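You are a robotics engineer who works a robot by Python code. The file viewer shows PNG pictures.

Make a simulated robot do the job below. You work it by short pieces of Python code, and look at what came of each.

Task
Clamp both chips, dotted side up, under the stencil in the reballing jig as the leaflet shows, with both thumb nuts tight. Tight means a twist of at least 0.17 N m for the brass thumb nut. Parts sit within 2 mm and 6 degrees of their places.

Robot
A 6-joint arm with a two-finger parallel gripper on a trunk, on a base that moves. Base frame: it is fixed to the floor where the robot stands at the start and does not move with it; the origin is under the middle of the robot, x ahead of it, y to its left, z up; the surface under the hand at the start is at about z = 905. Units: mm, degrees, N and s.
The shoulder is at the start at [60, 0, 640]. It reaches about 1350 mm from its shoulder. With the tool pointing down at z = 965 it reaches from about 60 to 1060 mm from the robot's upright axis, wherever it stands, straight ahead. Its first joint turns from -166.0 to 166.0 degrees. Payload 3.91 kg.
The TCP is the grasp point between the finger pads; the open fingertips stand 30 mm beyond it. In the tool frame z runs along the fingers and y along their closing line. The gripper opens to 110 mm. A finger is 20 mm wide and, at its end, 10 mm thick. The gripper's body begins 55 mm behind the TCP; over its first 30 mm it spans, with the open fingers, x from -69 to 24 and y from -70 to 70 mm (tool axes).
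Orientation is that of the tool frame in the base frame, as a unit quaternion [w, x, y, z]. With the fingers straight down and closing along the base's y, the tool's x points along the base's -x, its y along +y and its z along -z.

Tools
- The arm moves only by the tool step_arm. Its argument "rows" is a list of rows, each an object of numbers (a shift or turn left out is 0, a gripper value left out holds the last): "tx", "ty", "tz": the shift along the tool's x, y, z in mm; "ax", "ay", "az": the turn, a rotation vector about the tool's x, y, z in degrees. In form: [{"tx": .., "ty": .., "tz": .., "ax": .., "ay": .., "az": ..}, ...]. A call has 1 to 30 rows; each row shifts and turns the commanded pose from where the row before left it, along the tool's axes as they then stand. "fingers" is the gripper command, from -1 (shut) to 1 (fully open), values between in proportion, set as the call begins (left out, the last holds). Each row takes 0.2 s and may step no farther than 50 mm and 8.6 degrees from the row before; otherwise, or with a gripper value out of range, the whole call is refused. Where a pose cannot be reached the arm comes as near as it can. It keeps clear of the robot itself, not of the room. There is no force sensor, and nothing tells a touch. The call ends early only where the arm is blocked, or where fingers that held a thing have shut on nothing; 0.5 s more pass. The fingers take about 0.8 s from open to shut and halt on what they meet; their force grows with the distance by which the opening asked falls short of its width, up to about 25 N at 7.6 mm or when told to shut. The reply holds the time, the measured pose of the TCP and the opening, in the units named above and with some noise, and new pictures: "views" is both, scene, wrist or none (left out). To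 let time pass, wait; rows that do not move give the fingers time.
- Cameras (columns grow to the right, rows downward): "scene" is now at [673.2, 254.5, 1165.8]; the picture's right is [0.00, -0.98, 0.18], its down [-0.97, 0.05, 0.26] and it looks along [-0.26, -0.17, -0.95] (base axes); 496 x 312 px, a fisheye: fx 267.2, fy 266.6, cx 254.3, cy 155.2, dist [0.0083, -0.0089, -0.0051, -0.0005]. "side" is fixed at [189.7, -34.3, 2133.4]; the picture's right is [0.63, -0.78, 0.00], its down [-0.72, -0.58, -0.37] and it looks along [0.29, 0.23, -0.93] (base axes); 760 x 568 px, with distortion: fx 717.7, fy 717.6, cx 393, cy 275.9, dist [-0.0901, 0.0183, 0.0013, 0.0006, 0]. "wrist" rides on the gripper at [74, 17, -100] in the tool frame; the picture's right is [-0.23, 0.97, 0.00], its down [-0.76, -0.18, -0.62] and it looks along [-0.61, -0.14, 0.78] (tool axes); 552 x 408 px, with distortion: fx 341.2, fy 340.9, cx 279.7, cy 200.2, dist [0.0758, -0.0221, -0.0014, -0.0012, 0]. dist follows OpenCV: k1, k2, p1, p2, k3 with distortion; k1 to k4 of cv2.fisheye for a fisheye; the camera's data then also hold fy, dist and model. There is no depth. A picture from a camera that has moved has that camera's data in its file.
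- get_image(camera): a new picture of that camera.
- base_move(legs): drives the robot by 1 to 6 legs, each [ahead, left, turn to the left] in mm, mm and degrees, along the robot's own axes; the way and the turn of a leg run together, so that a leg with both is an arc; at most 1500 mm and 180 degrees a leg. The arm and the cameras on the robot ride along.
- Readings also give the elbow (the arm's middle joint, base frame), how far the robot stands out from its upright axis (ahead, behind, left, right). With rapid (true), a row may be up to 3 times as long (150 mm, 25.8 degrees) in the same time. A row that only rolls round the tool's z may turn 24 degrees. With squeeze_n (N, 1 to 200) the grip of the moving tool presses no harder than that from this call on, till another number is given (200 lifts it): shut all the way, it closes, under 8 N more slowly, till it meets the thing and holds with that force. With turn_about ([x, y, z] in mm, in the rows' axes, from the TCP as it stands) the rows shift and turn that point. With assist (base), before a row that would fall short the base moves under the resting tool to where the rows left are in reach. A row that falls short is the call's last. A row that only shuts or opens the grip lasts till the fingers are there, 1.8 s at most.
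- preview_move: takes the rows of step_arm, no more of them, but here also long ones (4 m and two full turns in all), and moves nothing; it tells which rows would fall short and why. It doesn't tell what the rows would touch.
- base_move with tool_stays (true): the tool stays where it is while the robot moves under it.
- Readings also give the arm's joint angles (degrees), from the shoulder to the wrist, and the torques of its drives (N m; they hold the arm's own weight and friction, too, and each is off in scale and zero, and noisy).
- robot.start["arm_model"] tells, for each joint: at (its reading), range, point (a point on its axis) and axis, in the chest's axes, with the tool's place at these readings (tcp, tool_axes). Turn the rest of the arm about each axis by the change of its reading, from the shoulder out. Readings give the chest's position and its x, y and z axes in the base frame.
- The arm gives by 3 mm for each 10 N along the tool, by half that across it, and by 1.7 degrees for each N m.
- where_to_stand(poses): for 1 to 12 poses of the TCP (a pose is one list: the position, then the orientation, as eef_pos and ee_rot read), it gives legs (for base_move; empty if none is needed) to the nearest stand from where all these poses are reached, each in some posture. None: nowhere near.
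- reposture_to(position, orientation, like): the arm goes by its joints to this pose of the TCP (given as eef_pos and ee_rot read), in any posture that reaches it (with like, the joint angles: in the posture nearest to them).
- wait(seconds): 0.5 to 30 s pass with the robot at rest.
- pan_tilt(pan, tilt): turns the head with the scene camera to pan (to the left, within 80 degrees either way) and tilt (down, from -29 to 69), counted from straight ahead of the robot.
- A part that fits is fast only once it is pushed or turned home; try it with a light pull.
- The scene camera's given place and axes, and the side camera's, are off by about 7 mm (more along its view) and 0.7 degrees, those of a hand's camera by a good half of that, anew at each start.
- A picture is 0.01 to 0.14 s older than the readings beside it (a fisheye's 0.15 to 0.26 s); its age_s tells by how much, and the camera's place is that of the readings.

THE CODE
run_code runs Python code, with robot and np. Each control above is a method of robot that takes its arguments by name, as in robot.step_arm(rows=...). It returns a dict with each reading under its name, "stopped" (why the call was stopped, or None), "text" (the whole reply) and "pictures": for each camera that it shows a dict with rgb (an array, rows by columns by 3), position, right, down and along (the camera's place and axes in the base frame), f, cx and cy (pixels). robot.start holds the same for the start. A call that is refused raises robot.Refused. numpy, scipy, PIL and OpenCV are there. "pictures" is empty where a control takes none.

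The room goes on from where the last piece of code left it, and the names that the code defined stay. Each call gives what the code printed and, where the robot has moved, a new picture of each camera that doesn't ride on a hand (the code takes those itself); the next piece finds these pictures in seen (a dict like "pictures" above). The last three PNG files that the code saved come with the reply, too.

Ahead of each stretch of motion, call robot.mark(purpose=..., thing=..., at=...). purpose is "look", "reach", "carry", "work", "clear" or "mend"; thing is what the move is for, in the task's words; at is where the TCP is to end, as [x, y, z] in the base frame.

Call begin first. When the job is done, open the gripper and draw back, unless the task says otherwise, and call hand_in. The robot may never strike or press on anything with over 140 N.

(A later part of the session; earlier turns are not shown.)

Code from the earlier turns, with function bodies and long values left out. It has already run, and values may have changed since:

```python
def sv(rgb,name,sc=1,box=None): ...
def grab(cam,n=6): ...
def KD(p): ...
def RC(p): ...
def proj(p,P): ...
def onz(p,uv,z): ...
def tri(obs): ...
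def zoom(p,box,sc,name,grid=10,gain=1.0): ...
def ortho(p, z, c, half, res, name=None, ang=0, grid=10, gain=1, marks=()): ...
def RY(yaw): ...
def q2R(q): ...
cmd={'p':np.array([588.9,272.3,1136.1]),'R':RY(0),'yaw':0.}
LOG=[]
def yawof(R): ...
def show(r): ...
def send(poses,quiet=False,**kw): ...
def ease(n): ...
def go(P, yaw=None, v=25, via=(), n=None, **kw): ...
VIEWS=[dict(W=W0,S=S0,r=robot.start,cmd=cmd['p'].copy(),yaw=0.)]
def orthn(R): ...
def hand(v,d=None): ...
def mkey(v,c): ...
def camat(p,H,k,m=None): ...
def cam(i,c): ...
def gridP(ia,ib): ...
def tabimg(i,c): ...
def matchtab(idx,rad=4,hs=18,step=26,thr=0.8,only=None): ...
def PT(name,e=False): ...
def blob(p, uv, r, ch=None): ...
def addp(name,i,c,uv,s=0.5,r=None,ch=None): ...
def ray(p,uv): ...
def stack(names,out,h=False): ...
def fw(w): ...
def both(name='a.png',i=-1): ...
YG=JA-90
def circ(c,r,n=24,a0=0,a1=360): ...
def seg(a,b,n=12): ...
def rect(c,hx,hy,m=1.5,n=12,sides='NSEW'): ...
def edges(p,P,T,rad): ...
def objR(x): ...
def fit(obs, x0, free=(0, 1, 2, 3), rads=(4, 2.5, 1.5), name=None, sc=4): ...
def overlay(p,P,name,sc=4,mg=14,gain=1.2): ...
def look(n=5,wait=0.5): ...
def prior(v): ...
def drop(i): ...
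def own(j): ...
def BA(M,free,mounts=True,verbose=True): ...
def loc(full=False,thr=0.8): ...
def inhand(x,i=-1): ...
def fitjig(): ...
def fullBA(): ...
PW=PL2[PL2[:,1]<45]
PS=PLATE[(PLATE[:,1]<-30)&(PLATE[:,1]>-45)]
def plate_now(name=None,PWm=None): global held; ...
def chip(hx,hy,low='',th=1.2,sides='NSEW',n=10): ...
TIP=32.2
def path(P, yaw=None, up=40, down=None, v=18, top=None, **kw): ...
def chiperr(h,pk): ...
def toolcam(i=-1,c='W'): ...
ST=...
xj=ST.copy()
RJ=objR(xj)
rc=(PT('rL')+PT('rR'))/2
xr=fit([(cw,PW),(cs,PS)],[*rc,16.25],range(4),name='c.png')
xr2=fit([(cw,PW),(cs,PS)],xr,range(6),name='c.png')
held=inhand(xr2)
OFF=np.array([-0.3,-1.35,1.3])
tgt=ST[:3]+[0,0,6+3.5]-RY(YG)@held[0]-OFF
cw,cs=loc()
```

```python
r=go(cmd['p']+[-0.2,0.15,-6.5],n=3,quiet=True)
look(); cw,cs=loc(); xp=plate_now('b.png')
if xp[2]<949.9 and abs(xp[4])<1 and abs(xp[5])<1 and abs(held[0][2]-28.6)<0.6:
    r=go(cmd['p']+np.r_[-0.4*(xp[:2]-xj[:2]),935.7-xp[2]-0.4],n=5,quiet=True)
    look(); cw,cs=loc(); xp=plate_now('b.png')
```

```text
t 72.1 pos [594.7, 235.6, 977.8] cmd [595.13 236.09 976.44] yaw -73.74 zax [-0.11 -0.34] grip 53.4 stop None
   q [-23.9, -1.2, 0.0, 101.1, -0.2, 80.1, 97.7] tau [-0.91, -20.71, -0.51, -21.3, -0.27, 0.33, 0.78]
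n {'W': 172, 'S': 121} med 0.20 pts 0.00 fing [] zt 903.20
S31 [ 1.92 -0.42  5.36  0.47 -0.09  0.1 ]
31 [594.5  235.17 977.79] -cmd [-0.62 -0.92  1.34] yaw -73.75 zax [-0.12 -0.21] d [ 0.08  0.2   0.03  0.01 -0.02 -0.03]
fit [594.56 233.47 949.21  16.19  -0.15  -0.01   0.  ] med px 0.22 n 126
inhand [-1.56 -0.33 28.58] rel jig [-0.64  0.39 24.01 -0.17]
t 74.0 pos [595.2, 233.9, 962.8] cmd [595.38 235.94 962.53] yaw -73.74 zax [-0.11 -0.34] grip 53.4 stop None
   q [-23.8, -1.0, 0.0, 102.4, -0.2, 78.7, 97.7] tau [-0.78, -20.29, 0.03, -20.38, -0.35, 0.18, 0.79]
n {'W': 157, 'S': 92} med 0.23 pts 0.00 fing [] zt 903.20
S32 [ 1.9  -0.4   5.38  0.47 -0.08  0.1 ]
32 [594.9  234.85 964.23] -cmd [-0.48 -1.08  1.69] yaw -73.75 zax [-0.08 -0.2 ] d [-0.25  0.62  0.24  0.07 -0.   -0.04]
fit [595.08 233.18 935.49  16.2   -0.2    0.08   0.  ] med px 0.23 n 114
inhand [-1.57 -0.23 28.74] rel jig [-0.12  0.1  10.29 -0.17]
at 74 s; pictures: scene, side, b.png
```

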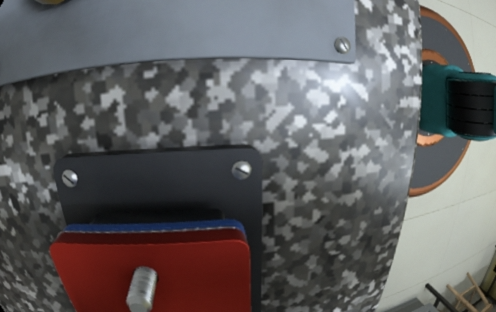

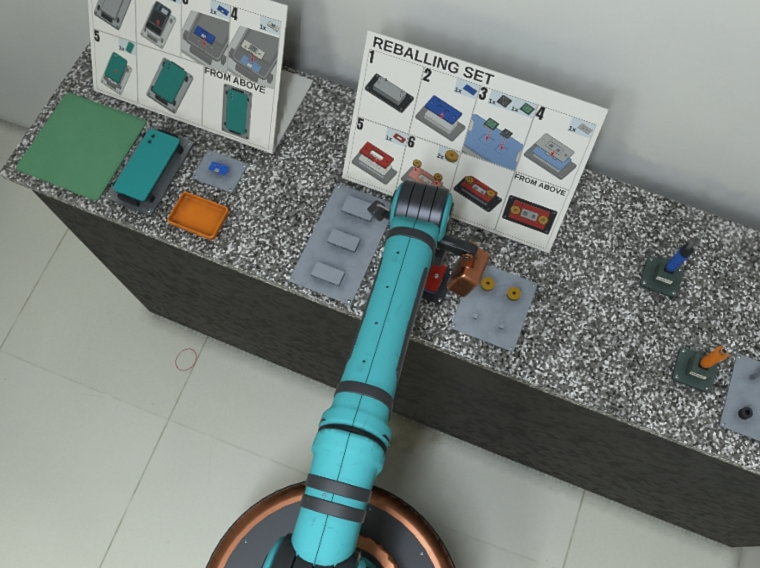

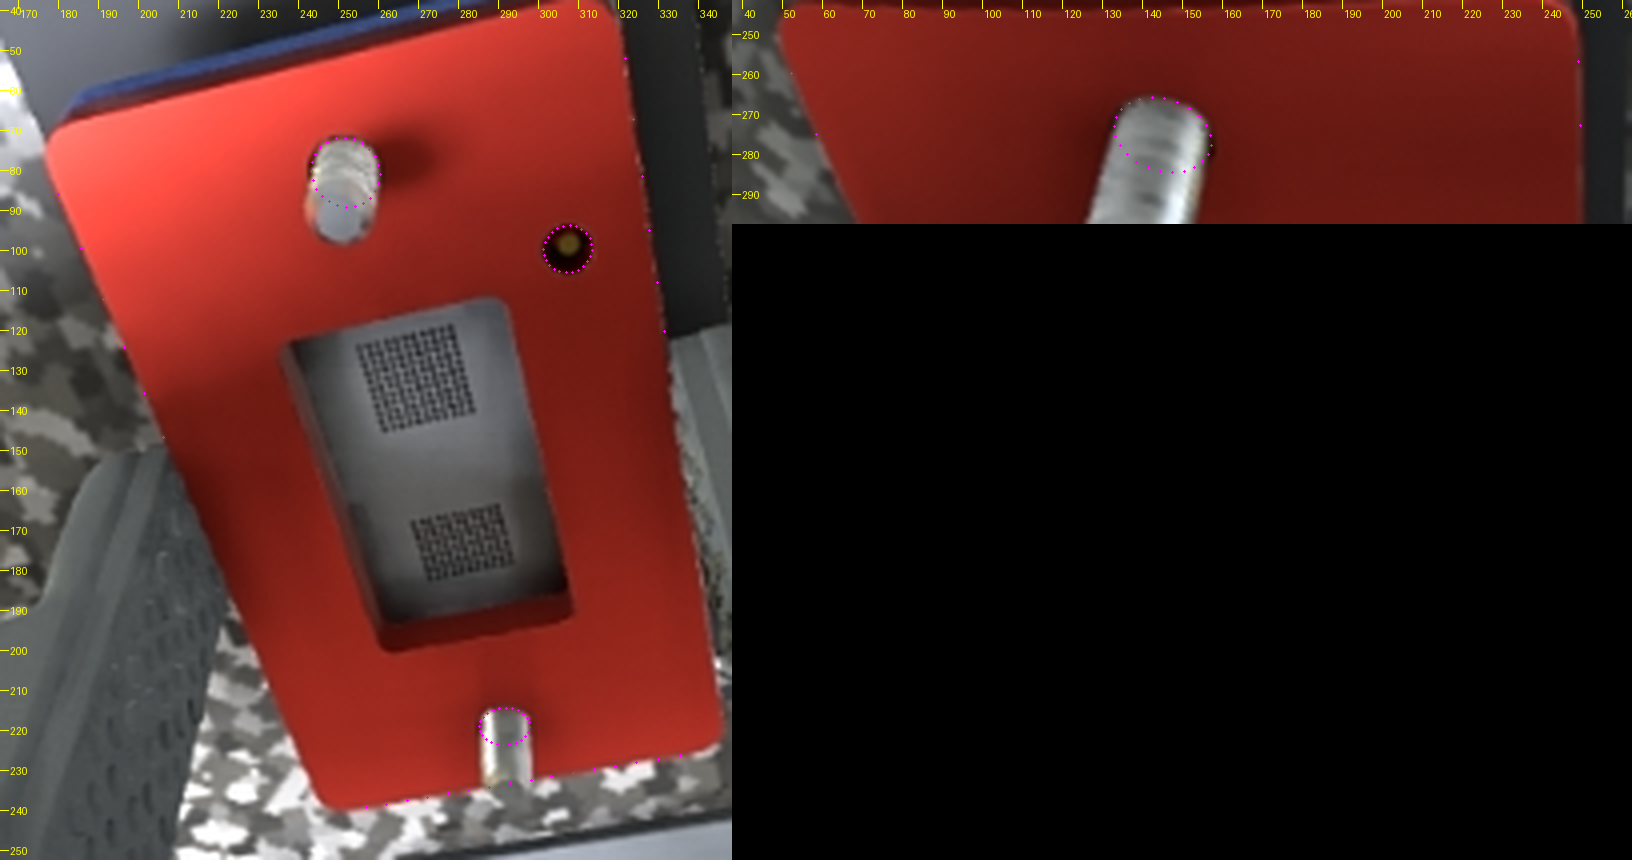

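```python
def poly(n,a,z=0,m=1.0,k=4):
    out=[]; h=a*np.tan(np.pi/n)-m
    for i in range(n):
        t=2*np.pi*i/n; N=np.array([np.cos(t),np.sin(t),0]); T=np.array([-N[1],N[0],0]); out.append(seg(a*N-h*T+[0,0,z],a*N+h*T+[0,0,z],k))
    return np.vstack(out)
j=0
for k in('n1','n2'):
    for i,c in((9,'W'),(16,'W'),(17,'W'),(9,'S') if k=='n2' else (19,'S')):
        ortho(cam(i,c),919.2,PT(k),20,0.11,'t%d.bmp'%j,ang=0,grid=5,gain=1.4); j+=1
stack(['t%d.bmp'%j for j in range(4)],'u.bmp',True); stack(['t%d.bmp'%j for j in range(4,8)],'v.bmp',True); stack(['u.bmp','v.bmp'],'a.png'); print(PT('n1'),PT('n2'))
zoom(cam(17,'S'),(0,235,110,312),9,'b.png',10,gain=1.6); zoom(cam(18,'W'),(300,60,450,250),6,'c.png',10,gain=1.4);
```

```text
[659.01 121.13 919.34] [673.03  72.74 918.97]
at 74 s; pictures: a.png, b.png, c.png
```

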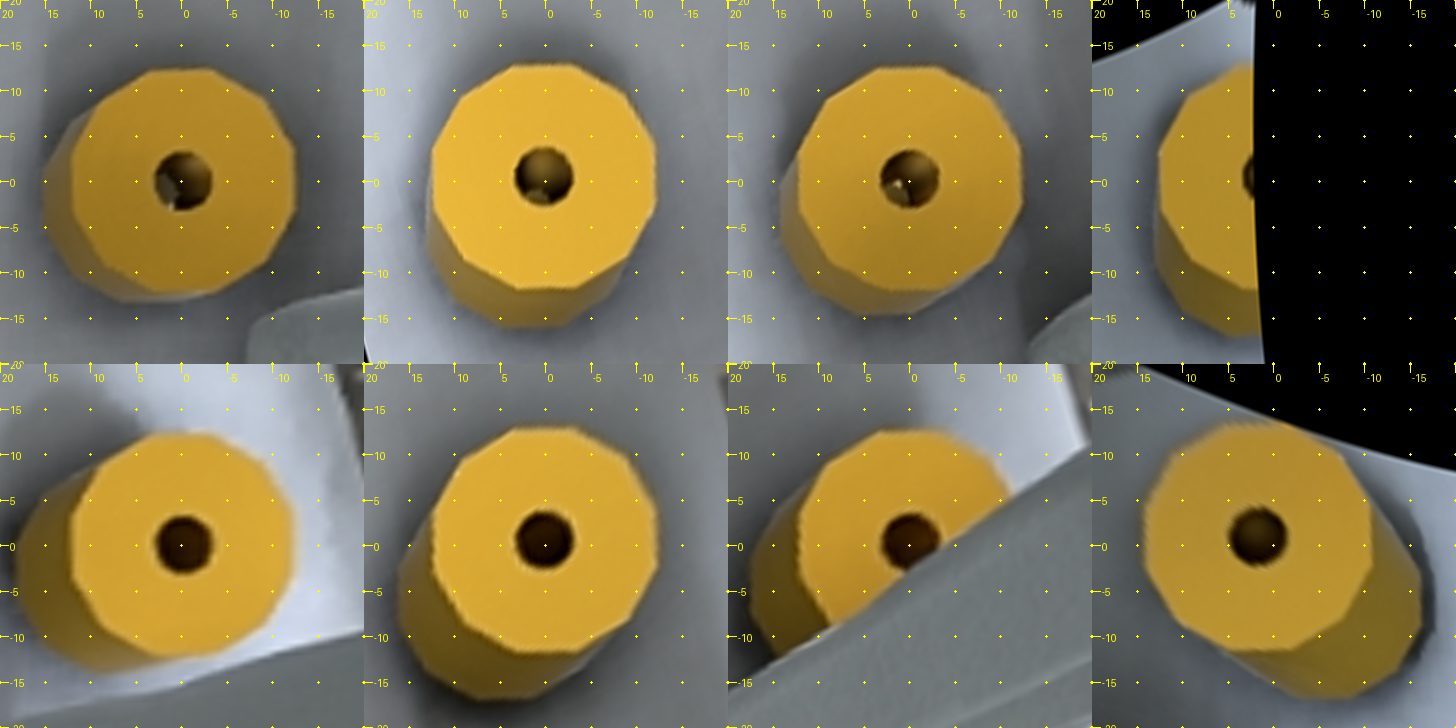

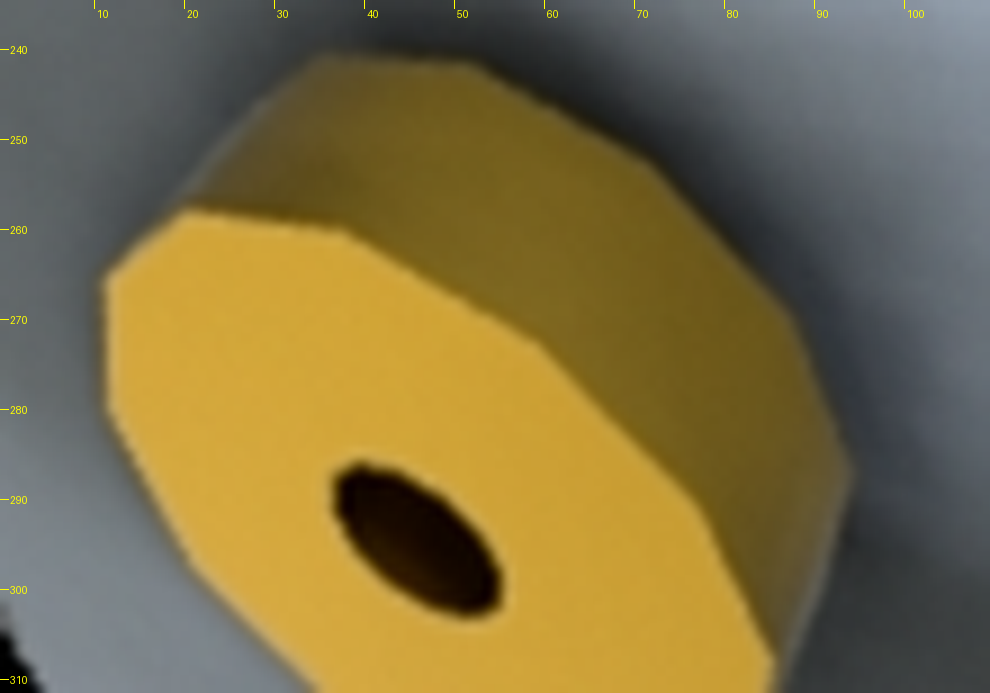

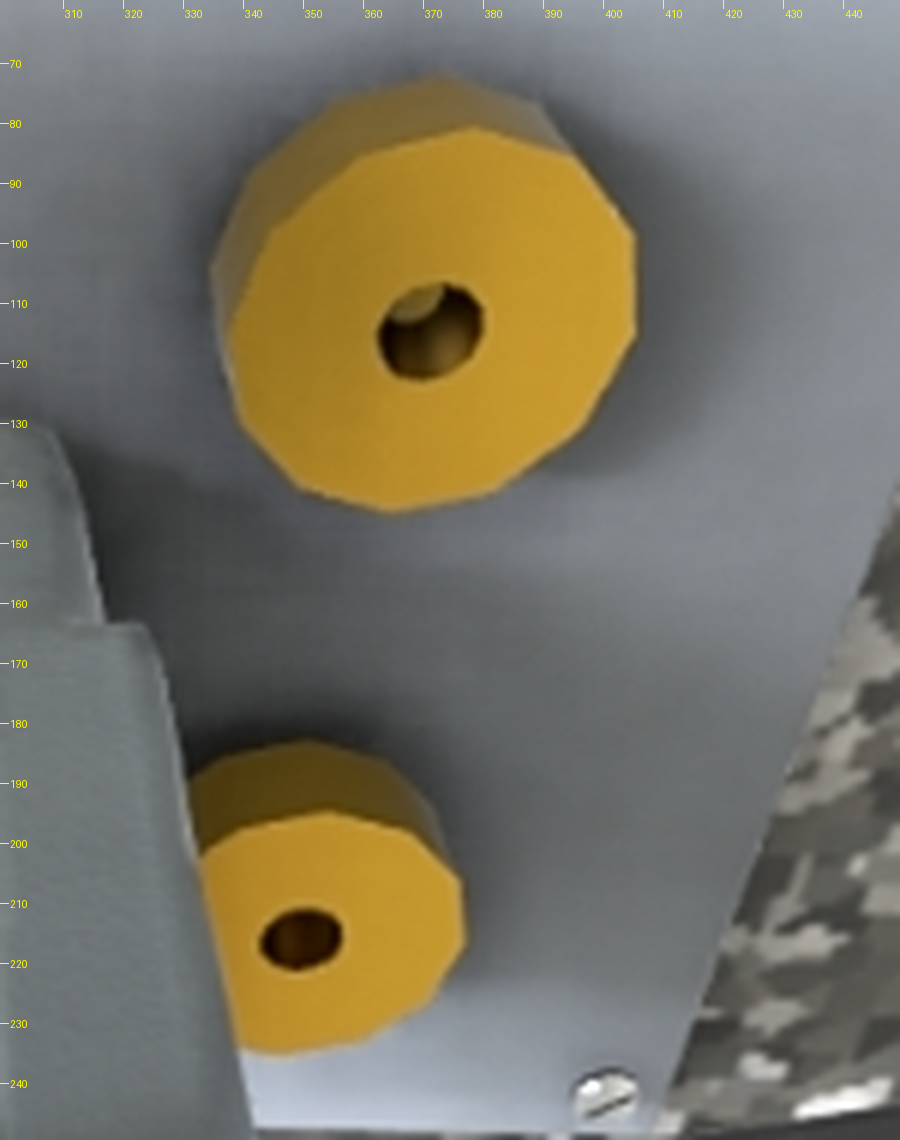

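```python
NUT=poly(12,12.0)
x2=fit([(cam(i,c),NUT) for i,c in((9,'W'),(9,'S'),(17,'S'),(19,'S'),(10,'W'))],[673.4,73,920.2,0],(0,1,2,3,6),rads=(3,2,1.5))
x1=fit([(cam(i,c),NUT) for i,c in((9,'W'),(17,'W'),(18,'W'),(19,'S'))],[659.1,121.2,920.2,0],(0,1,2,3,6),rads=(3,2,1.5))
cs17=cam(17,'S')
for top,bot in[((58.8,272),(71.5,252.5)),((76.8,290.5),(87,269.7)),((37.5,259.8),(51.5,241.3))]:
    T=onz(cs17,top,x2[2]); zs=np.arange(904,916,.1); print(zs[np.argmin([np.linalg.norm(proj(cs17,[*T[:2],z])-bot) for z in zs])])
for i in(9,16,17,18):
    c=cam(i,'W'); print(i,[(z,(onz(c,proj(c,[*x1[:2],z]),919.2)-PT('n1'))[:2]) for z in(909,911,913)])
print((x1[:3]-[xj[0],xj[1],0])@RJ,(x2[:3]-[xj[0],xj[1],0])@RJ)
print(LOG[-1][2]['text'])
```

```text
fit [672.9   73.5  920.25   1.1    0.     0.     0.15] med px 0.17 n 167
fit [658.89 121.56 920.38   1.07   0.     0.     0.13] med px 0.10 n 160
911.3000000000017
911.3000000000017
911.2000000000016
9 [(909, array([-2.07,  4.71])), (911, array([-1.71,  3.92])), (913, array([-1.34,  3.11]))]
16 [(909, array([-5.69,  2.14])), (911, array([-4.66,  1.82])), (913, array([-3.6,  1.5]))]
17 [(909, array([-3.98,  3.62])), (911, array([-3.27,  3.03])), (913, array([-2.54,  2.43]))]
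18 [(909, array([-3.97,  3.71])), (911, array([-3.26,  3.11])), (913, array([-2.53,  2.49]))]
[  29.69 -124.94  920.38] [  29.6  -175.    920.25]
time_s: 73.5
eef_pos: [595.2, 233.9, 962.8]
ee_rot: [0.002, 0.6, 0.8, -0.002]
grip_width: 53.4
joint angles: [-23.8, -1.0, 0.0, 102.4, -0.2, 78.7, 97.7]
joint torques: [0.02, -20.16, -0.37, -21.02, -0.13, 0.4, 0.78]
elbow: [92.5, 13.9, 1233.9]
joints allow a turn about the tool's z of: [70.0, -270.0]
robot x, y, heading: [-3.5, -3.0, -0.0]
stands out: [655.0, 305.0, 336.0, 305.0]
chest position: [61.9, 0.2, 638.8]
chest axes: [[1.0, -0.0001, -0.0027], [0.0001, 1.0, -0.0008], [0.0027, 0.0008, 1.0]]
head pan, tilt: [-10.1, 15.0]
at 74 s; pictures: none, as the robot has not moved
```

```python
robot.mark(purpose='clear',thing='red clamp frame',at=[float(a) for a in cmd['p']+[0,0,24]])
r=send([(cmd['p'],cmd['R'])],fingers=fw(62),quiet=True)
r=go(cmd['p']+[0,0,24],v=12,quiet=True)
tgt=x1[:3]+[0,0,TIP+6]-np.array([0,-1.5,1.2])
robot.mark(purpose='reach',thing='first brass thumb nut',at=[float(a) for a in tgt-[0,0,14]])
r=go(tgt,91.1,via=[np.r_[tgt[:2],1000],np.r_[tgt[:2],990]],fingers=fw(34),quiet=True)
look(); cw,cs=loc(); both()
x=fit([(cw,NUT)],x1,(0,1,3),name='b.png',sc=8); print(inhand(x)[0])
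```

```text
t 82.4 pos [658.5, 122.9, 958.3] cmd [658.89 123.06 957.38] yaw 90.89 zax [ 0.16 -0.16] grip 34.4 stop None
   q [-11.6, 1.5, 0.0, 100.1, -0.3, 78.1, -79.3] tau [-0.09, -23.49, -0.09, -21.1, -0.03, 0.12, 0.81]
n {'W': 97, 'S': 87} med 0.46 pts 0.00 fing [] zt 903.20
S33 [ 4.   -3.65  5.44  0.49 -0.12  0.13]
33 [658.61 120.54 959.2 ] -cmd [-0.28 -2.53  1.82] yaw 91.00 zax [ 0.17 -0.3 ] d [ 0.09 -1.72  0.35 -0.07 -0.    0.01]
fit [658.92 121.44 920.38   1.66   0.     0.     0.13] med px 0.09 n 48
[-1.1  -0.21 38.81]
at 82 s; pictures: scene, side, a.png, b.png
```

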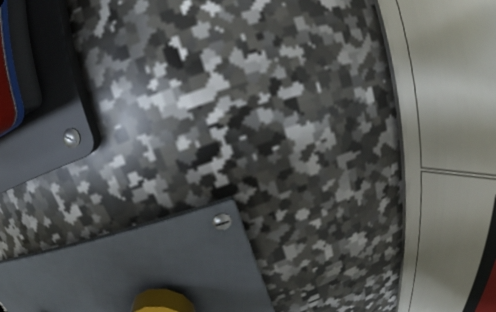

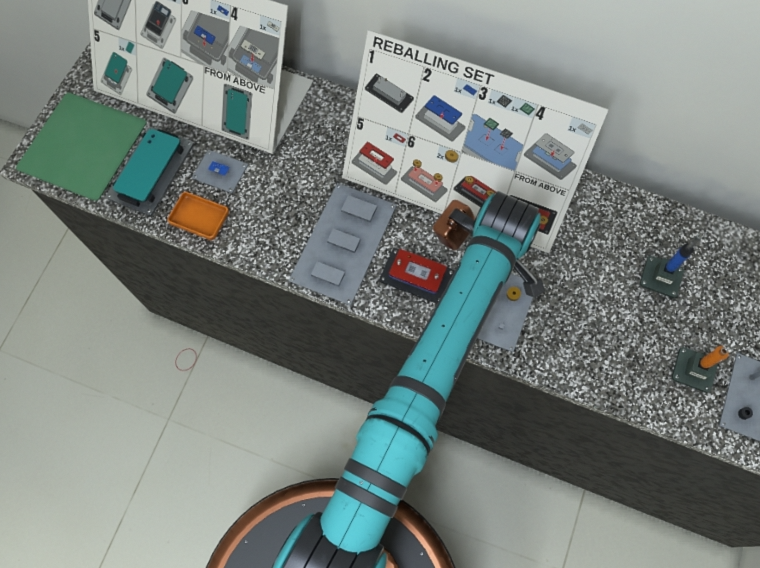

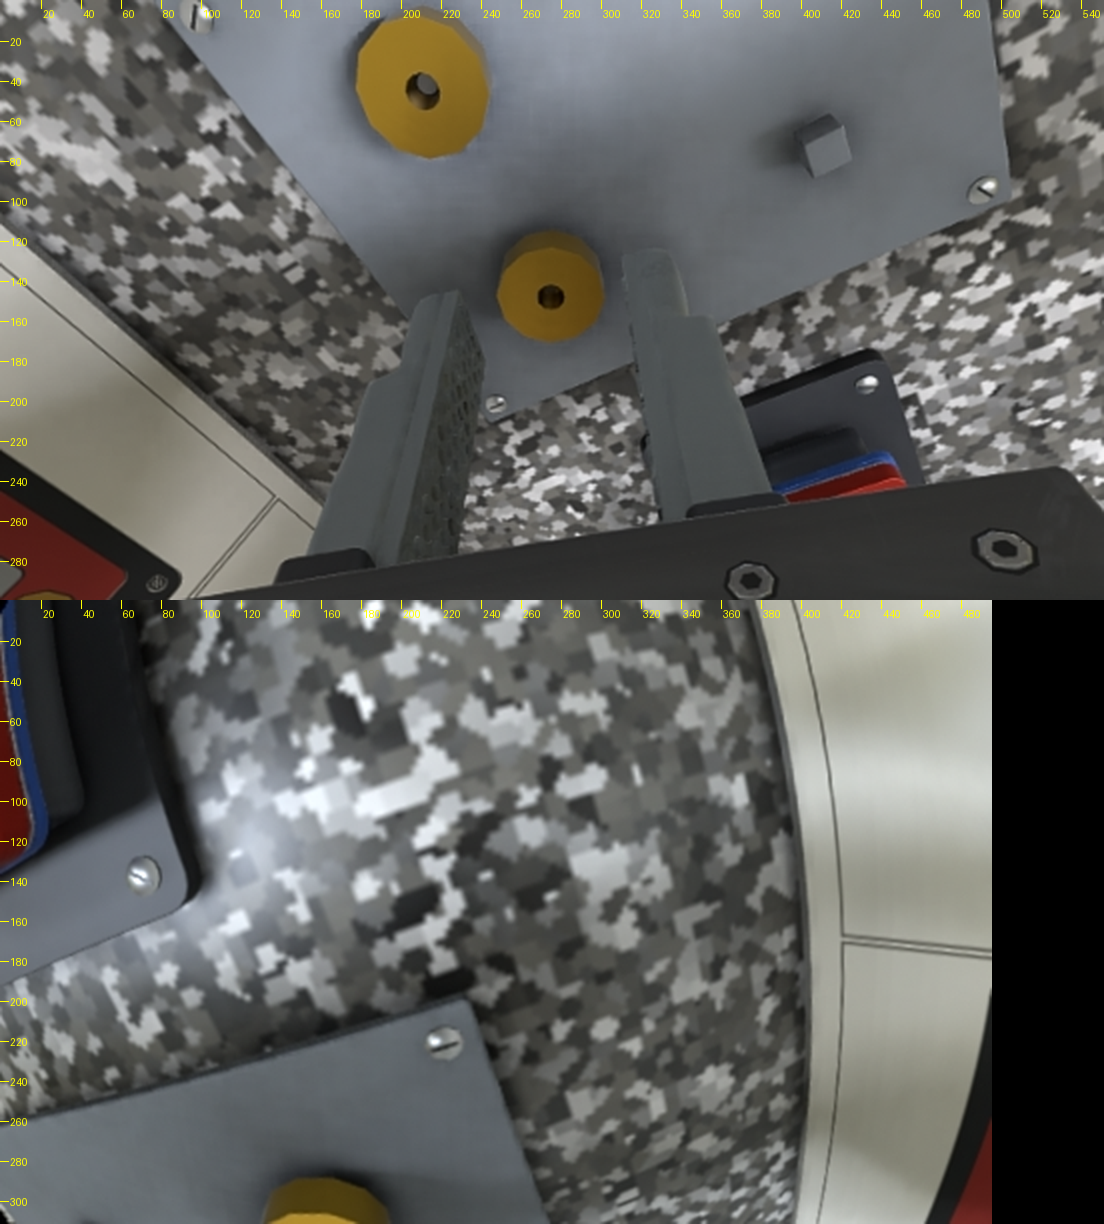

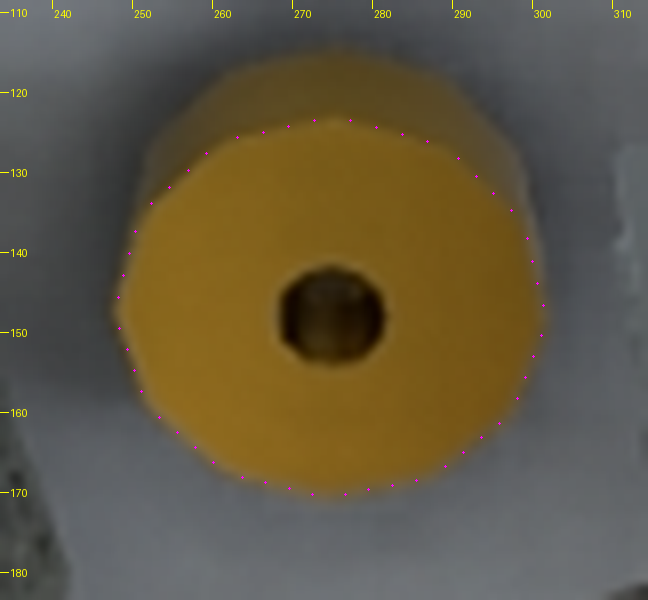

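```python
def axisfit():
    A=[];B=[];Cc=[]
    for v in VIEWS:
        if v.get('skip'): continue
        P,R=hand(v); A.append(np.c_[R[:2,:2],np.eye(2)]); B.append((v['pr'][0]-P)[:2]); Cc.append((v['cmd']-P)[:2])
    A=np.vstack(A); print('axis by readings',np.linalg.lstsq(A,np.concatenate(B),rcond=None)[0],'by cmd',np.linalg.lstsq(A,np.concatenate(Cc),rcond=None)[0])
axisfit()
zoom(cw,(170,0,250,85),8,'a.png',10,gain=1.5)
r=go(cmd['p']+cmd['R']@[-0.1,0,14.3],n=3,quiet=True)
r=send([(cmd['p'],cmd['R'])],fingers=-1,squeeze_n=15,quiet=True)
look(); cw,cs=loc()
NUTH=np.vstack([circ((0,0,0),3.15),poly(12,12.13)[np.abs(NUT[:,0])>8]])
P,R=hand(VIEWS[-1])
x=fit([(cw,NUTH)],[*(P+R@[-1,-.3,24.6])[:2],920.3,yawof(R)],(0,1,3),name='b.png',sc=8); hn=inhand(x)[0]; print(hn)
```

```text
axis by readings [-0.7   0.04 -0.22  0.56] by cmd [ 0.   -0.08  0.26  1.4 ]
t 85.2 pos [657.7, 123.0, 944.6] cmd [658.89 123.16 943.08] yaw 90.89 zax [ 0.   -0.16] grip 24.0 stop None
   q [-11.6, 1.7, 0.0, 101.5, -0.2, 76.7, -79.3] tau [-0.27, -23.51, -0.61, -21.52, 0.0, 0.13, 0.71]
n {'W': 54, 'S': 77} med 0.37 pts 0.00 fing [] zt 903.20
S34 [ 3.93 -3.69  5.46  0.44 -0.1   0.12]
34 [657.9  120.64 944.35] -cmd [-0.99 -2.52  1.27] yaw 90.98 zax [ 0.04 -0.27] d [ 0.11 -1.34 -0.2  -0.08 -0.04 -0.05]
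fit [658.21 121.54 920.3   91.53   0.     0.     0.  ] med px 0.09 n 44
[-1.01 -0.31 24.05]
at 85 s; pictures: scene, side, a.png, b.png
```

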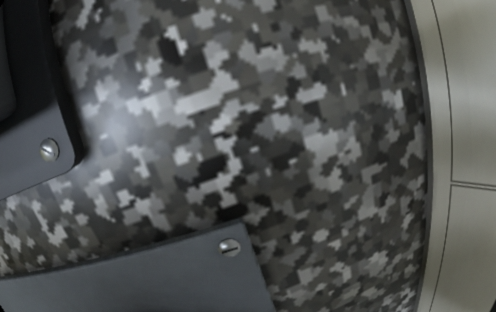

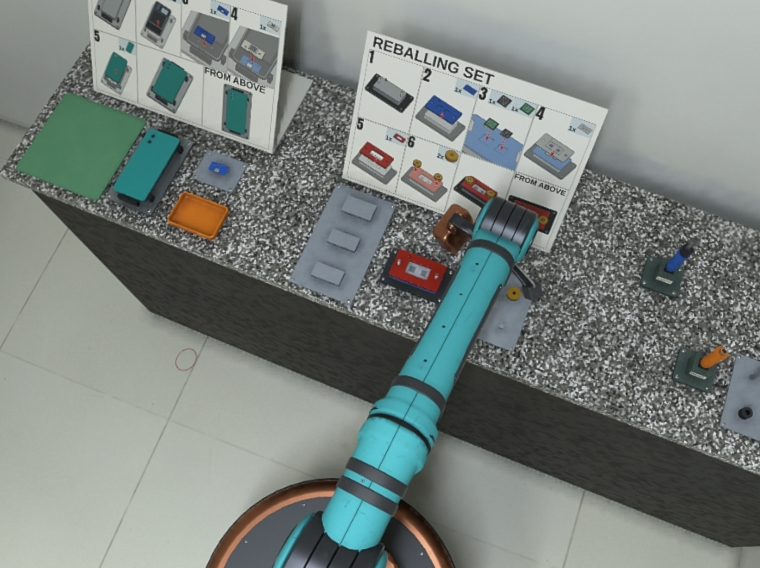

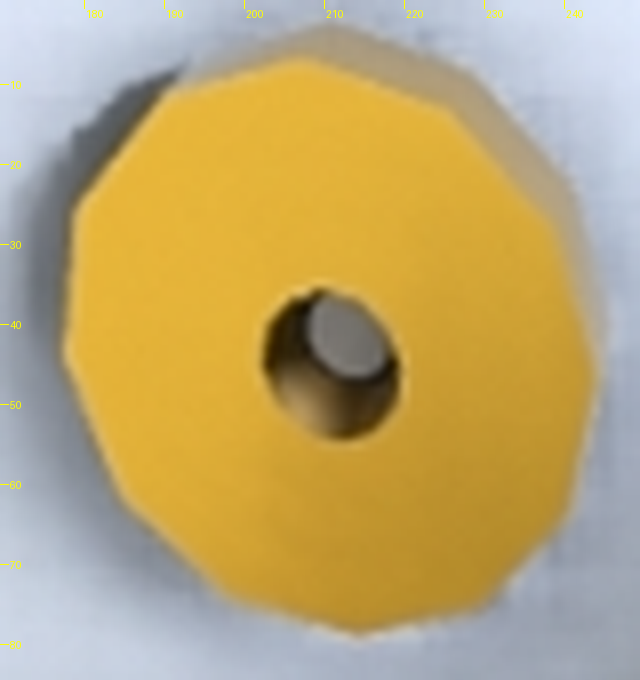

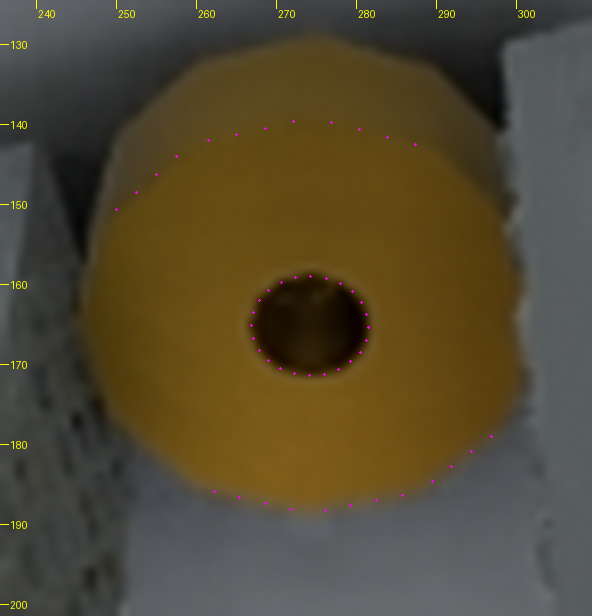

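```python
SLp=ST[:3]+objR(ST)@[0,36,0]; SRp=ST[:3]+objR(ST)@[0,-36,0]
OFF=np.array([-0.3,-1.45,1.3])
tgt=SLp+[0,0,13+4]-RY(191)@hn-OFF
t=cmd['R'].T@(tgt-cmd['p'])
pv=robot.preview_move(rows=[dict(tx=float(t[0]),ty=float(t[1]),tz=float(t[2]),az=-(191-91.1)),dict(tz=6.),dict(az=110.),dict(az=110.),dict(az=110.)])['text']; print(pv)
assert 'every row' in pv
robot.mark(purpose='carry',thing='first brass thumb nut',at=[float(a) for a in tgt-[0,0,5]])
r=go(cmd['p']+[0.3,0,16],n=3)
a=np.r_[cmd['p'][:2],1012]; b=np.r_[tgt[:2],1015]
r=go(tgt,191,via=[a,a,b,b],quiet=True)
look(); cw,cs=loc(); both()
def nut_now(stud,name='b.png'):
    global hn
    P,R=hand(VIEWS[-1]); x=fit([(cw,NUTH)],[*(P+R@hn),yawof(R)],(0,1,3),name=name,sc=8); hn=inhand(x)[0]; print('inhand',hn,'top - stud',x[:3]-stud); return x
x=nut_now(SLp); axisfit()
```

```text
every row is in reach
t 86.1 pos [658.8, 121.8, 960.3] cmd [659.19 123.16 959.08] yaw 90.97 zax [ 0.   -0.16] grip 24.0 stop None
   q [-11.6, 1.5, 0.0, 99.9, -0.2, 78.4, -79.3] tau [-0.33, -22.91, -0.08, -21.0, -0.08, 0.26, 0.78]
t 90.2 pos [586.1, 266.7, 988.0] cmd [586.4  268.96 985.97] yaw -169.22 zax [-0.1  -0.12] grip 24.0 stop None
   q [-27.0, -0.6, 0.0, 99.5, -0.2, 81.1, -163.8] tau [-0.37, -21.41, -0.62, -21.14, -0.12, 0.33, 0.86]
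n {'W': 118, 'S': 177} med 0.27 pts 0.00 fing [] zt 903.20
S35 [ 4.97 -0.97  5.3   0.44 -0.13  0.16]
35 [587.53 266.19 987.63] -cmd [ 1.12 -2.78  1.66] yaw -169.10 zax [-0.   -0.25] d [ 0.89 -0.22 -0.17 -0.06 -0.02  0.03]
fit [ 586.48  266.16  963.58 -169.85    0.      0.      0.  ] med px 0.09 n 48
inhand [-1.01 -0.28 24.05] top - stud [ 1.43 -1.46 17.36]
axis by readings [-0.7   0.03 -0.21  0.56] by cmd [-0.34 -0.27  0.29  1.78]
at 90 s; pictures: scene, side, a.png, b.png
```

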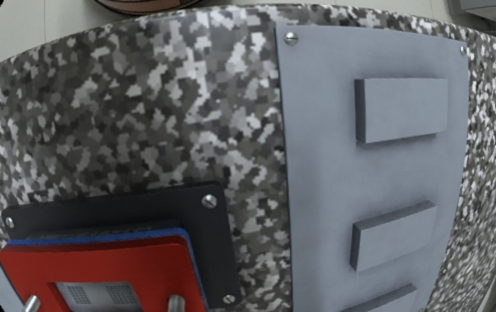

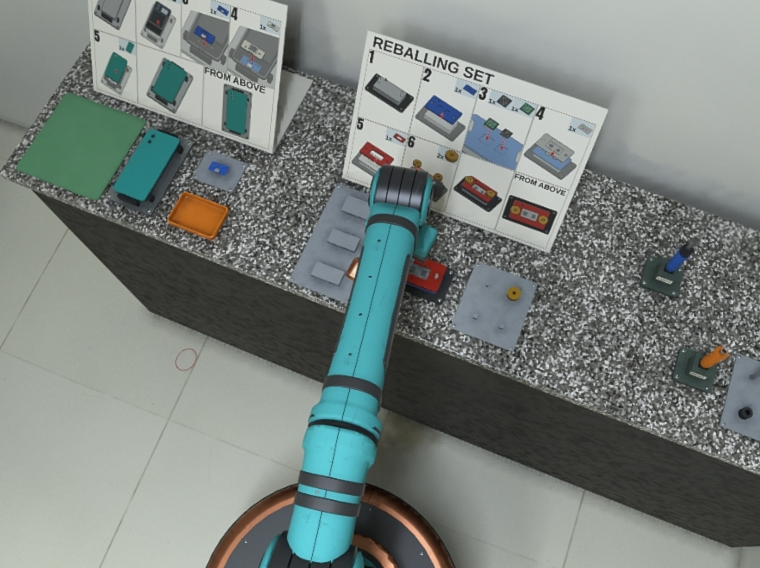

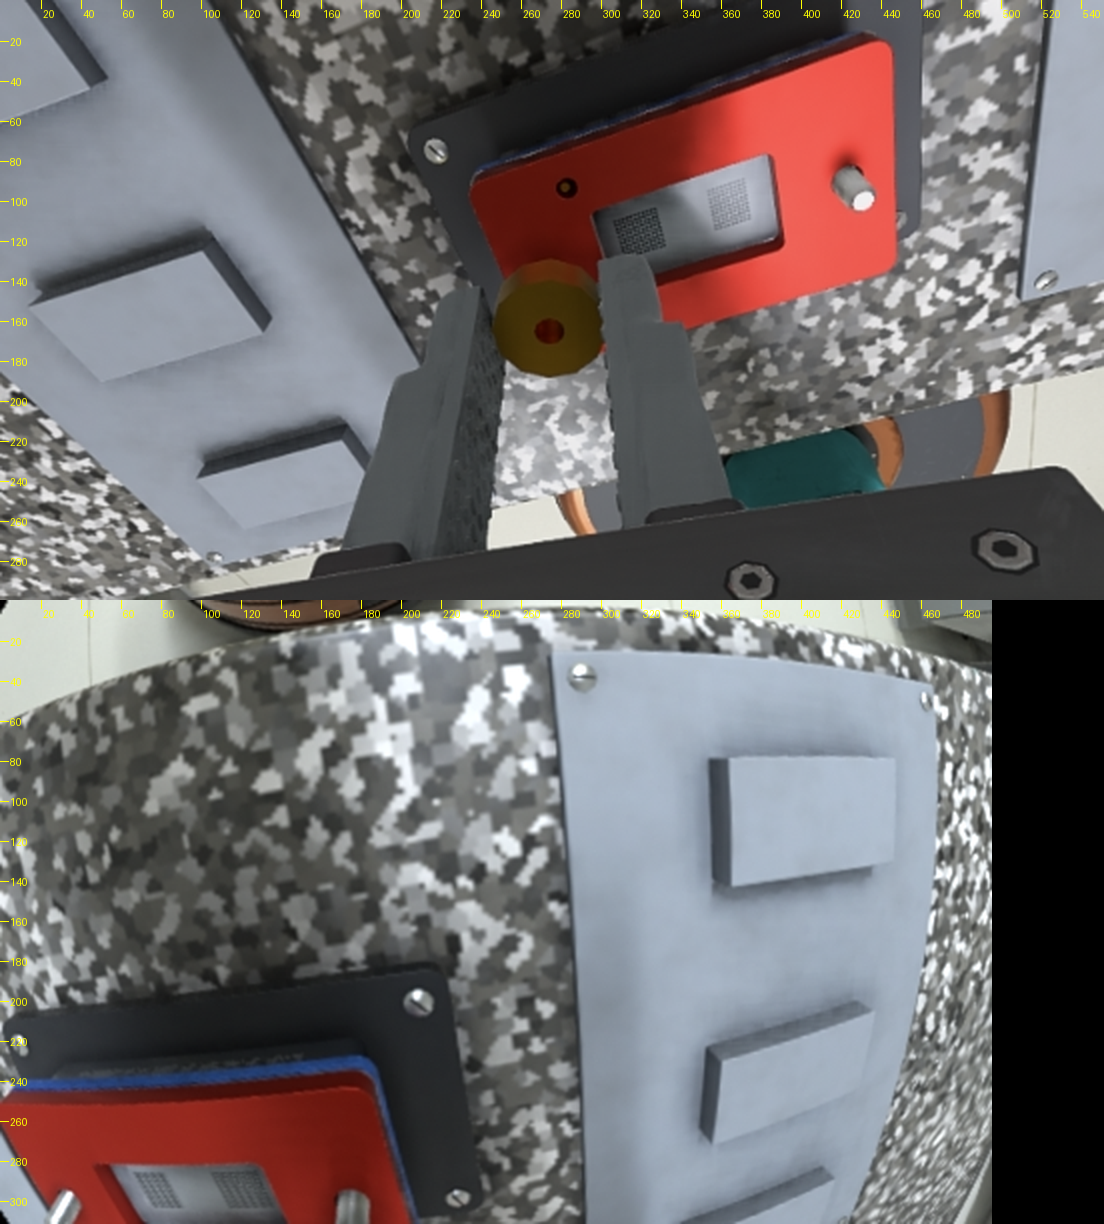

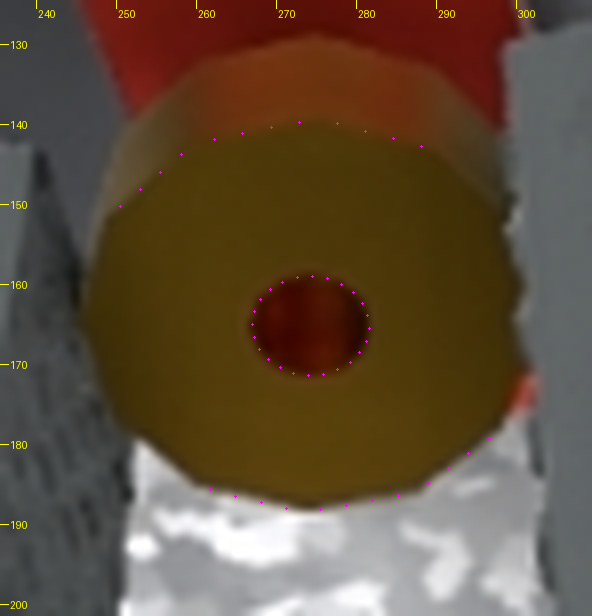

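```python
fit([(cw,circ((0,0,0),2.05))],[*SRp,0],(0,1),rads=(2,1.5)); print(SRp)
r=go(cmd['p']+[-1.1,1.1,-3.3],n=2,quiet=True)
look(); cw,cs=loc(); x=nut_now(SLp,None)
```

```text
fit [604.76 198.3  946.22   0.     0.     0.     0.  ] med px 0.10 n 24
[605.34 198.54 946.22]
t 91.5 pos [586.9, 267.7, 984.2] cmd [585.3  270.06 982.67] yaw -169.22 zax [-0.1  -0.12] grip 24.0 stop None
   q [-27.2, -0.6, 0.0, 99.8, -0.2, 80.8, -163.6] tau [-0.15, -21.58, 0.16, -21.73, -0.14, 0.43, 0.76]
n {'W': 124, 'S': 168} med 0.27 pts 0.00 fing [] zt 903.20
S36 [ 4.99 -0.95  5.3   0.45 -0.15  0.16]
36 [586.61 267.72 984.34] -cmd [ 1.31 -2.35  1.68] yaw -169.11 zax [ 0.01 -0.25] d [ 0.21 -0.22 -0.32 -0.05 -0.07  0.04]
fit [ 585.58  267.7   960.3  -169.58    0.      0.      0.  ] med px 0.10 n 48
inhand [-0.99 -0.28 24.05] top - stud [ 0.53  0.08 14.08]
at 92 s; pictures: scene, side
```

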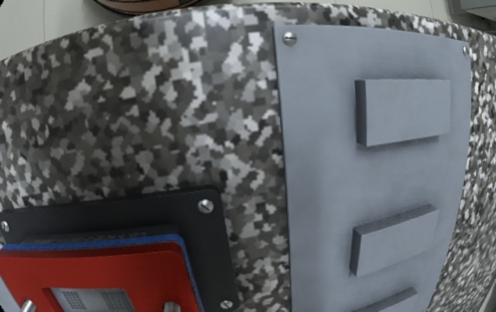

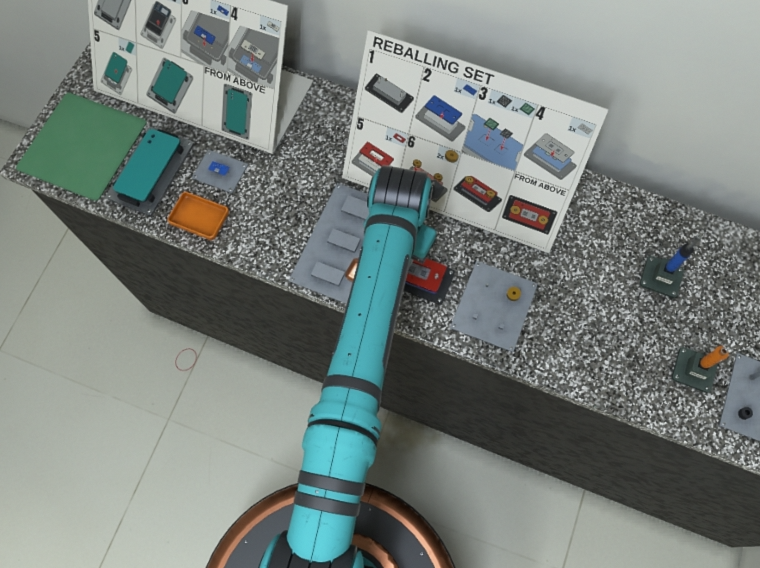

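```python
RN=np.vstack([rect((0,0,0),27,46,6,16,'NE'),rect((0,0,0),27,46,6,16,'S')[8:],rect((0,0,0),27,46,6,16,'W')[:7],circ((19,24,0),2.35)])
fit([(cw,RN)],[595.1,233.15,935.7,16.25],(0,1,3),rads=(2,1.5),name='a.png')
fit([(cw,circ((0,0,0),2.05))],[*SRp,0],(0,1,6),rads=(2,1.5),name='b.png',sc=14)
overlay(cs,np.vstack([circ([*SLp[:2],935.7],3)[:,:3]]),'c.png',12,gain=1.6)
```

```text
fit [595.16 233.06 935.7   16.08   0.     0.     0.  ] med px 0.19 n 69
fit [604.71 198.22 946.22   0.     0.     0.    -0.  ] med px 0.09 n 24
at 92 s; pictures: a.png, b.png, c.png
```

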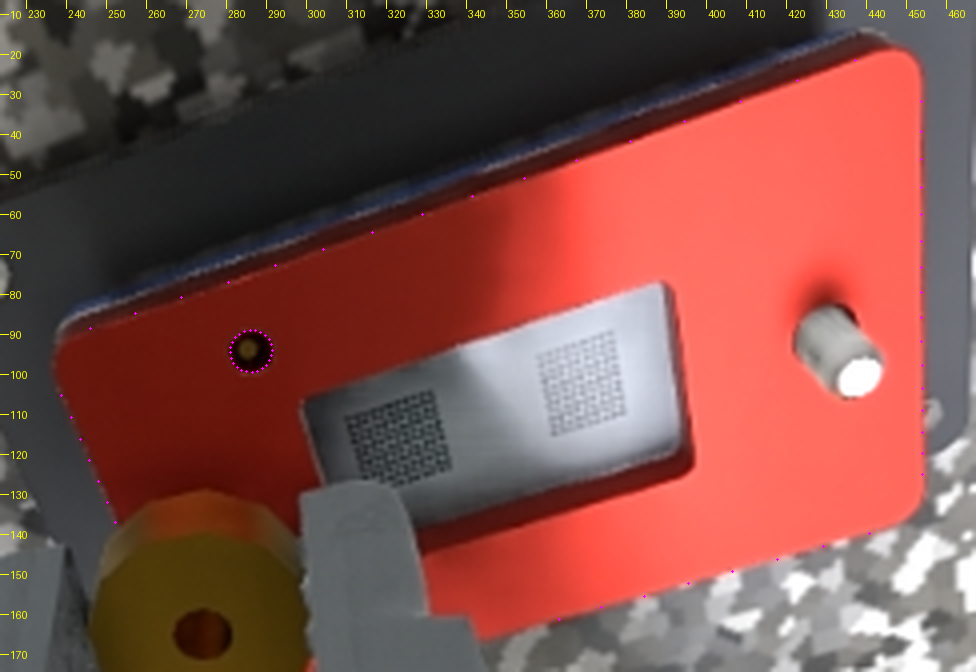

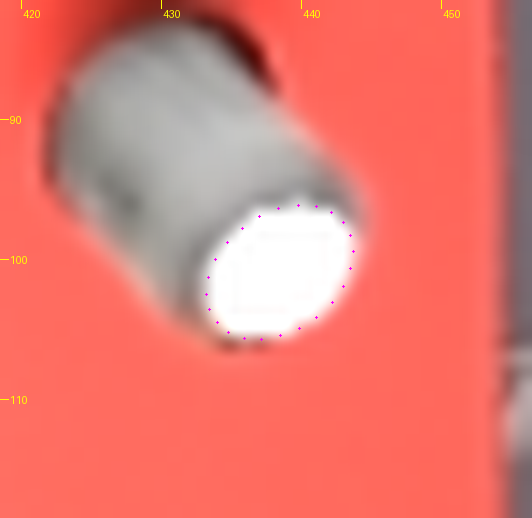

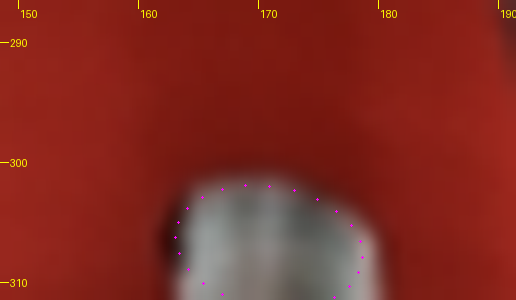

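```python
r=go(cmd['p']+[-0.65,-0.1,-4.0],n=3,via=[cmd['p']+[-0.65,-0.1,-0.5]])
look(); cw,cs=loc(); x=nut_now(SLp)
```

```text
t 92.3 pos [583.8, 268.8, 980.0] cmd [584.65 269.96 978.67] yaw -169.22 zax [-0.1  -0.12] grip 24.0 stop None
   q [-27.2, -0.7, 0.0, 100.2, -0.2, 80.5, -163.5] tau [0.01, -21.13, -0.17, -21.13, -0.06, 0.26, 0.74]
t 92.8 pos [584.0, 268.5, 979.7] cmd [584.65 269.96 978.67] yaw -169.22 zax [-0.1  -0.12] grip 24.0 stop None
   q [-27.2, -0.7, 0.0, 100.2, -0.2, 80.4, -163.5] tau [0.06, -21.99, 0.2, -21.64, -0.21, 0.31, 0.77]
n {'W': 121, 'S': 150} med 0.31 pts 0.00 fing [] zt 903.20
S37 [ 4.99 -0.94  5.3   0.45 -0.14  0.16]
37 [585.59 267.75 981.21] -cmd [ 0.94 -2.21  2.54] yaw -169.11 zax [-0.   -0.25] d [ 0.44 -0.59  0.45 -0.06 -0.04  0.05]
fit [ 584.55  267.74  957.16 -169.82    0.      0.      0.  ] med px 0.10 n 48
inhand [-1.01 -0.29 24.05] top - stud [-0.51  0.12 10.94]
at 93 s; pictures: scene, side, b.png
```

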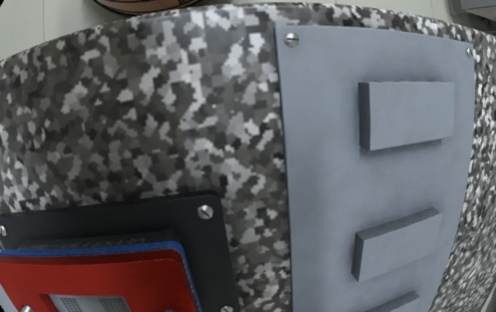

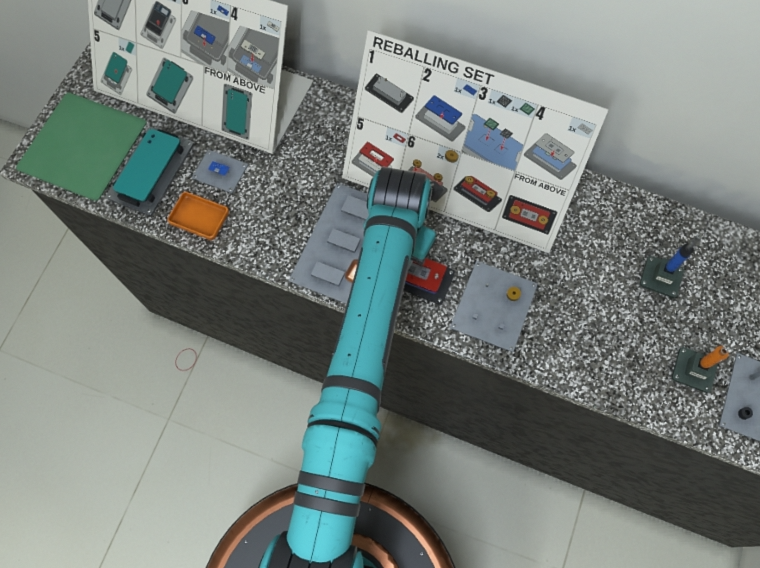

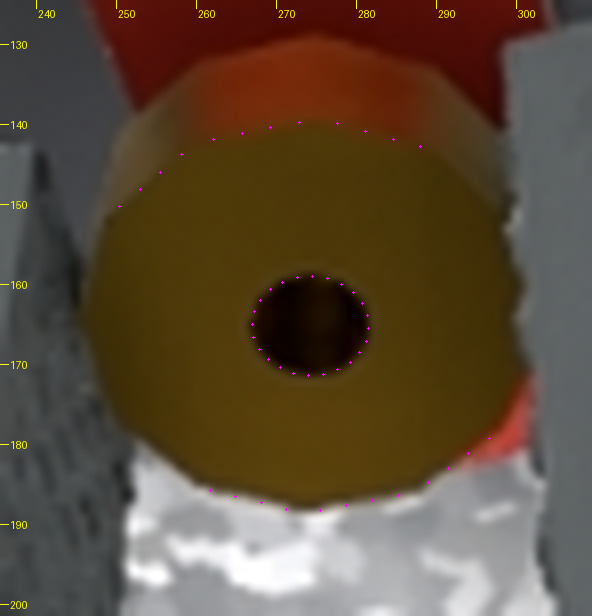

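```python
r=go(cmd['p']+[0.3,0,-2.2],n=1)
look(); cw,cs=loc(); x=nut_now(SLp,None)
```

```text
t 93.4 pos [584.9, 268.3, 977.7] cmd [584.95 269.96 976.47] yaw -169.22 zax [-0.1  -0.12] grip 24.0 stop None
   q [-27.2, -0.7, 0.0, 100.5, -0.2, 80.2, -163.6] tau [-0.16, -21.5, 0.1, -20.52, -0.16, 0.27, 0.77]
t 93.9 pos [584.9, 268.3, 977.7] cmd [584.95 269.96 976.47] yaw -169.22 zax [-0.1  -0.12] grip 24.0 stop None
   q [-27.2, -0.7, 0.0, 100.5, -0.2, 80.2, -163.6] tau [0.04, -21.16, -0.46, -21.55, -0.13, 0.32, 0.79]
n {'W': 111, 'S': 139} med 0.25 pts 0.00 fing [] zt 903.20
S38 [ 4.99 -0.93  5.3   0.45 -0.15  0.16]
38 [585.79 267.53 978.72] -cmd [ 0.84 -2.43  2.25] yaw -169.11 zax [ 0.01 -0.24] d [ 0.64 -0.37 -0.01 -0.03 -0.05  0.04]
fit [ 584.75  267.52  954.67 -169.2     0.      0.      0.  ] med px 0.10 n 47
inhand [-1.02 -0.29 24.05] top - stud [-0.31 -0.1   8.45]
at 94 s; pictures: scene, side
```

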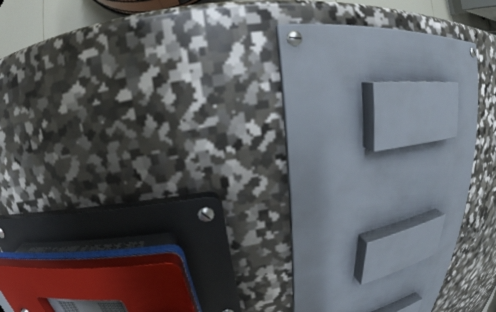

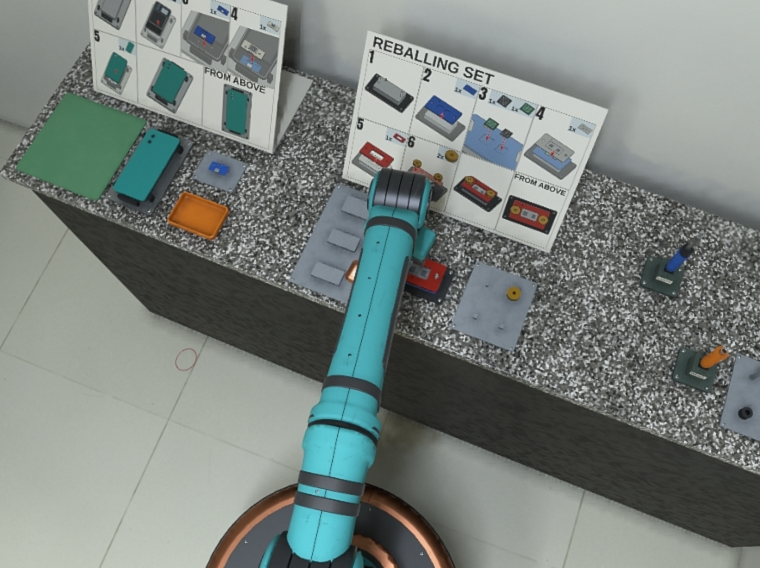

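```python
r=go(cmd['p']+[0.1,0,-3],n=2)
look(); cw,cs=loc(); x=nut_now(SLp)
```

```text
t 94.4 pos [584.1, 268.5, 977.1] cmd [585.05 269.96 973.47] yaw -169.22 zax [0. 0.] grip 24.0 stop None
   q [-27.1, -0.6, 0.0, 100.6, -0.1, 79.9, -163.6] tau [-1.39, -18.58, -0.44, -18.51, -0.25, 0.53, 0.81]
t 94.9 pos [584.1, 268.5, 977.1] cmd [585.05 269.96 973.47] yaw -169.22 zax [-0.1  -0.12] grip 24.0 stop None
   q [-27.2, -0.6, 0.0, 100.6, -0.1, 79.9, -163.6] tau [-0.21, -18.16, -0.12, -18.55, -0.04, 0.25, 0.82]
n {'W': 110, 'S': 133} med 0.29 pts 0.00 fing [] zt 903.20
S39 [ 4.98 -0.92  5.3   0.45 -0.14  0.16]
39 [585.87 267.98 976.93] -cmd [ 0.82 -1.99  3.47] yaw -169.11 zax [ 0.02 -0.17] d [ 1.37 -0.56 -0.23 -0.01 -0.03  0.03]
fit [ 585.19  267.99  952.89 -167.91    0.      0.      0.  ] med px 0.12 n 48
inhand [-0.66 -0.21 24.05] top - stud [0.14 0.37 6.67]
at 95 s; pictures: scene, side, b.png
```

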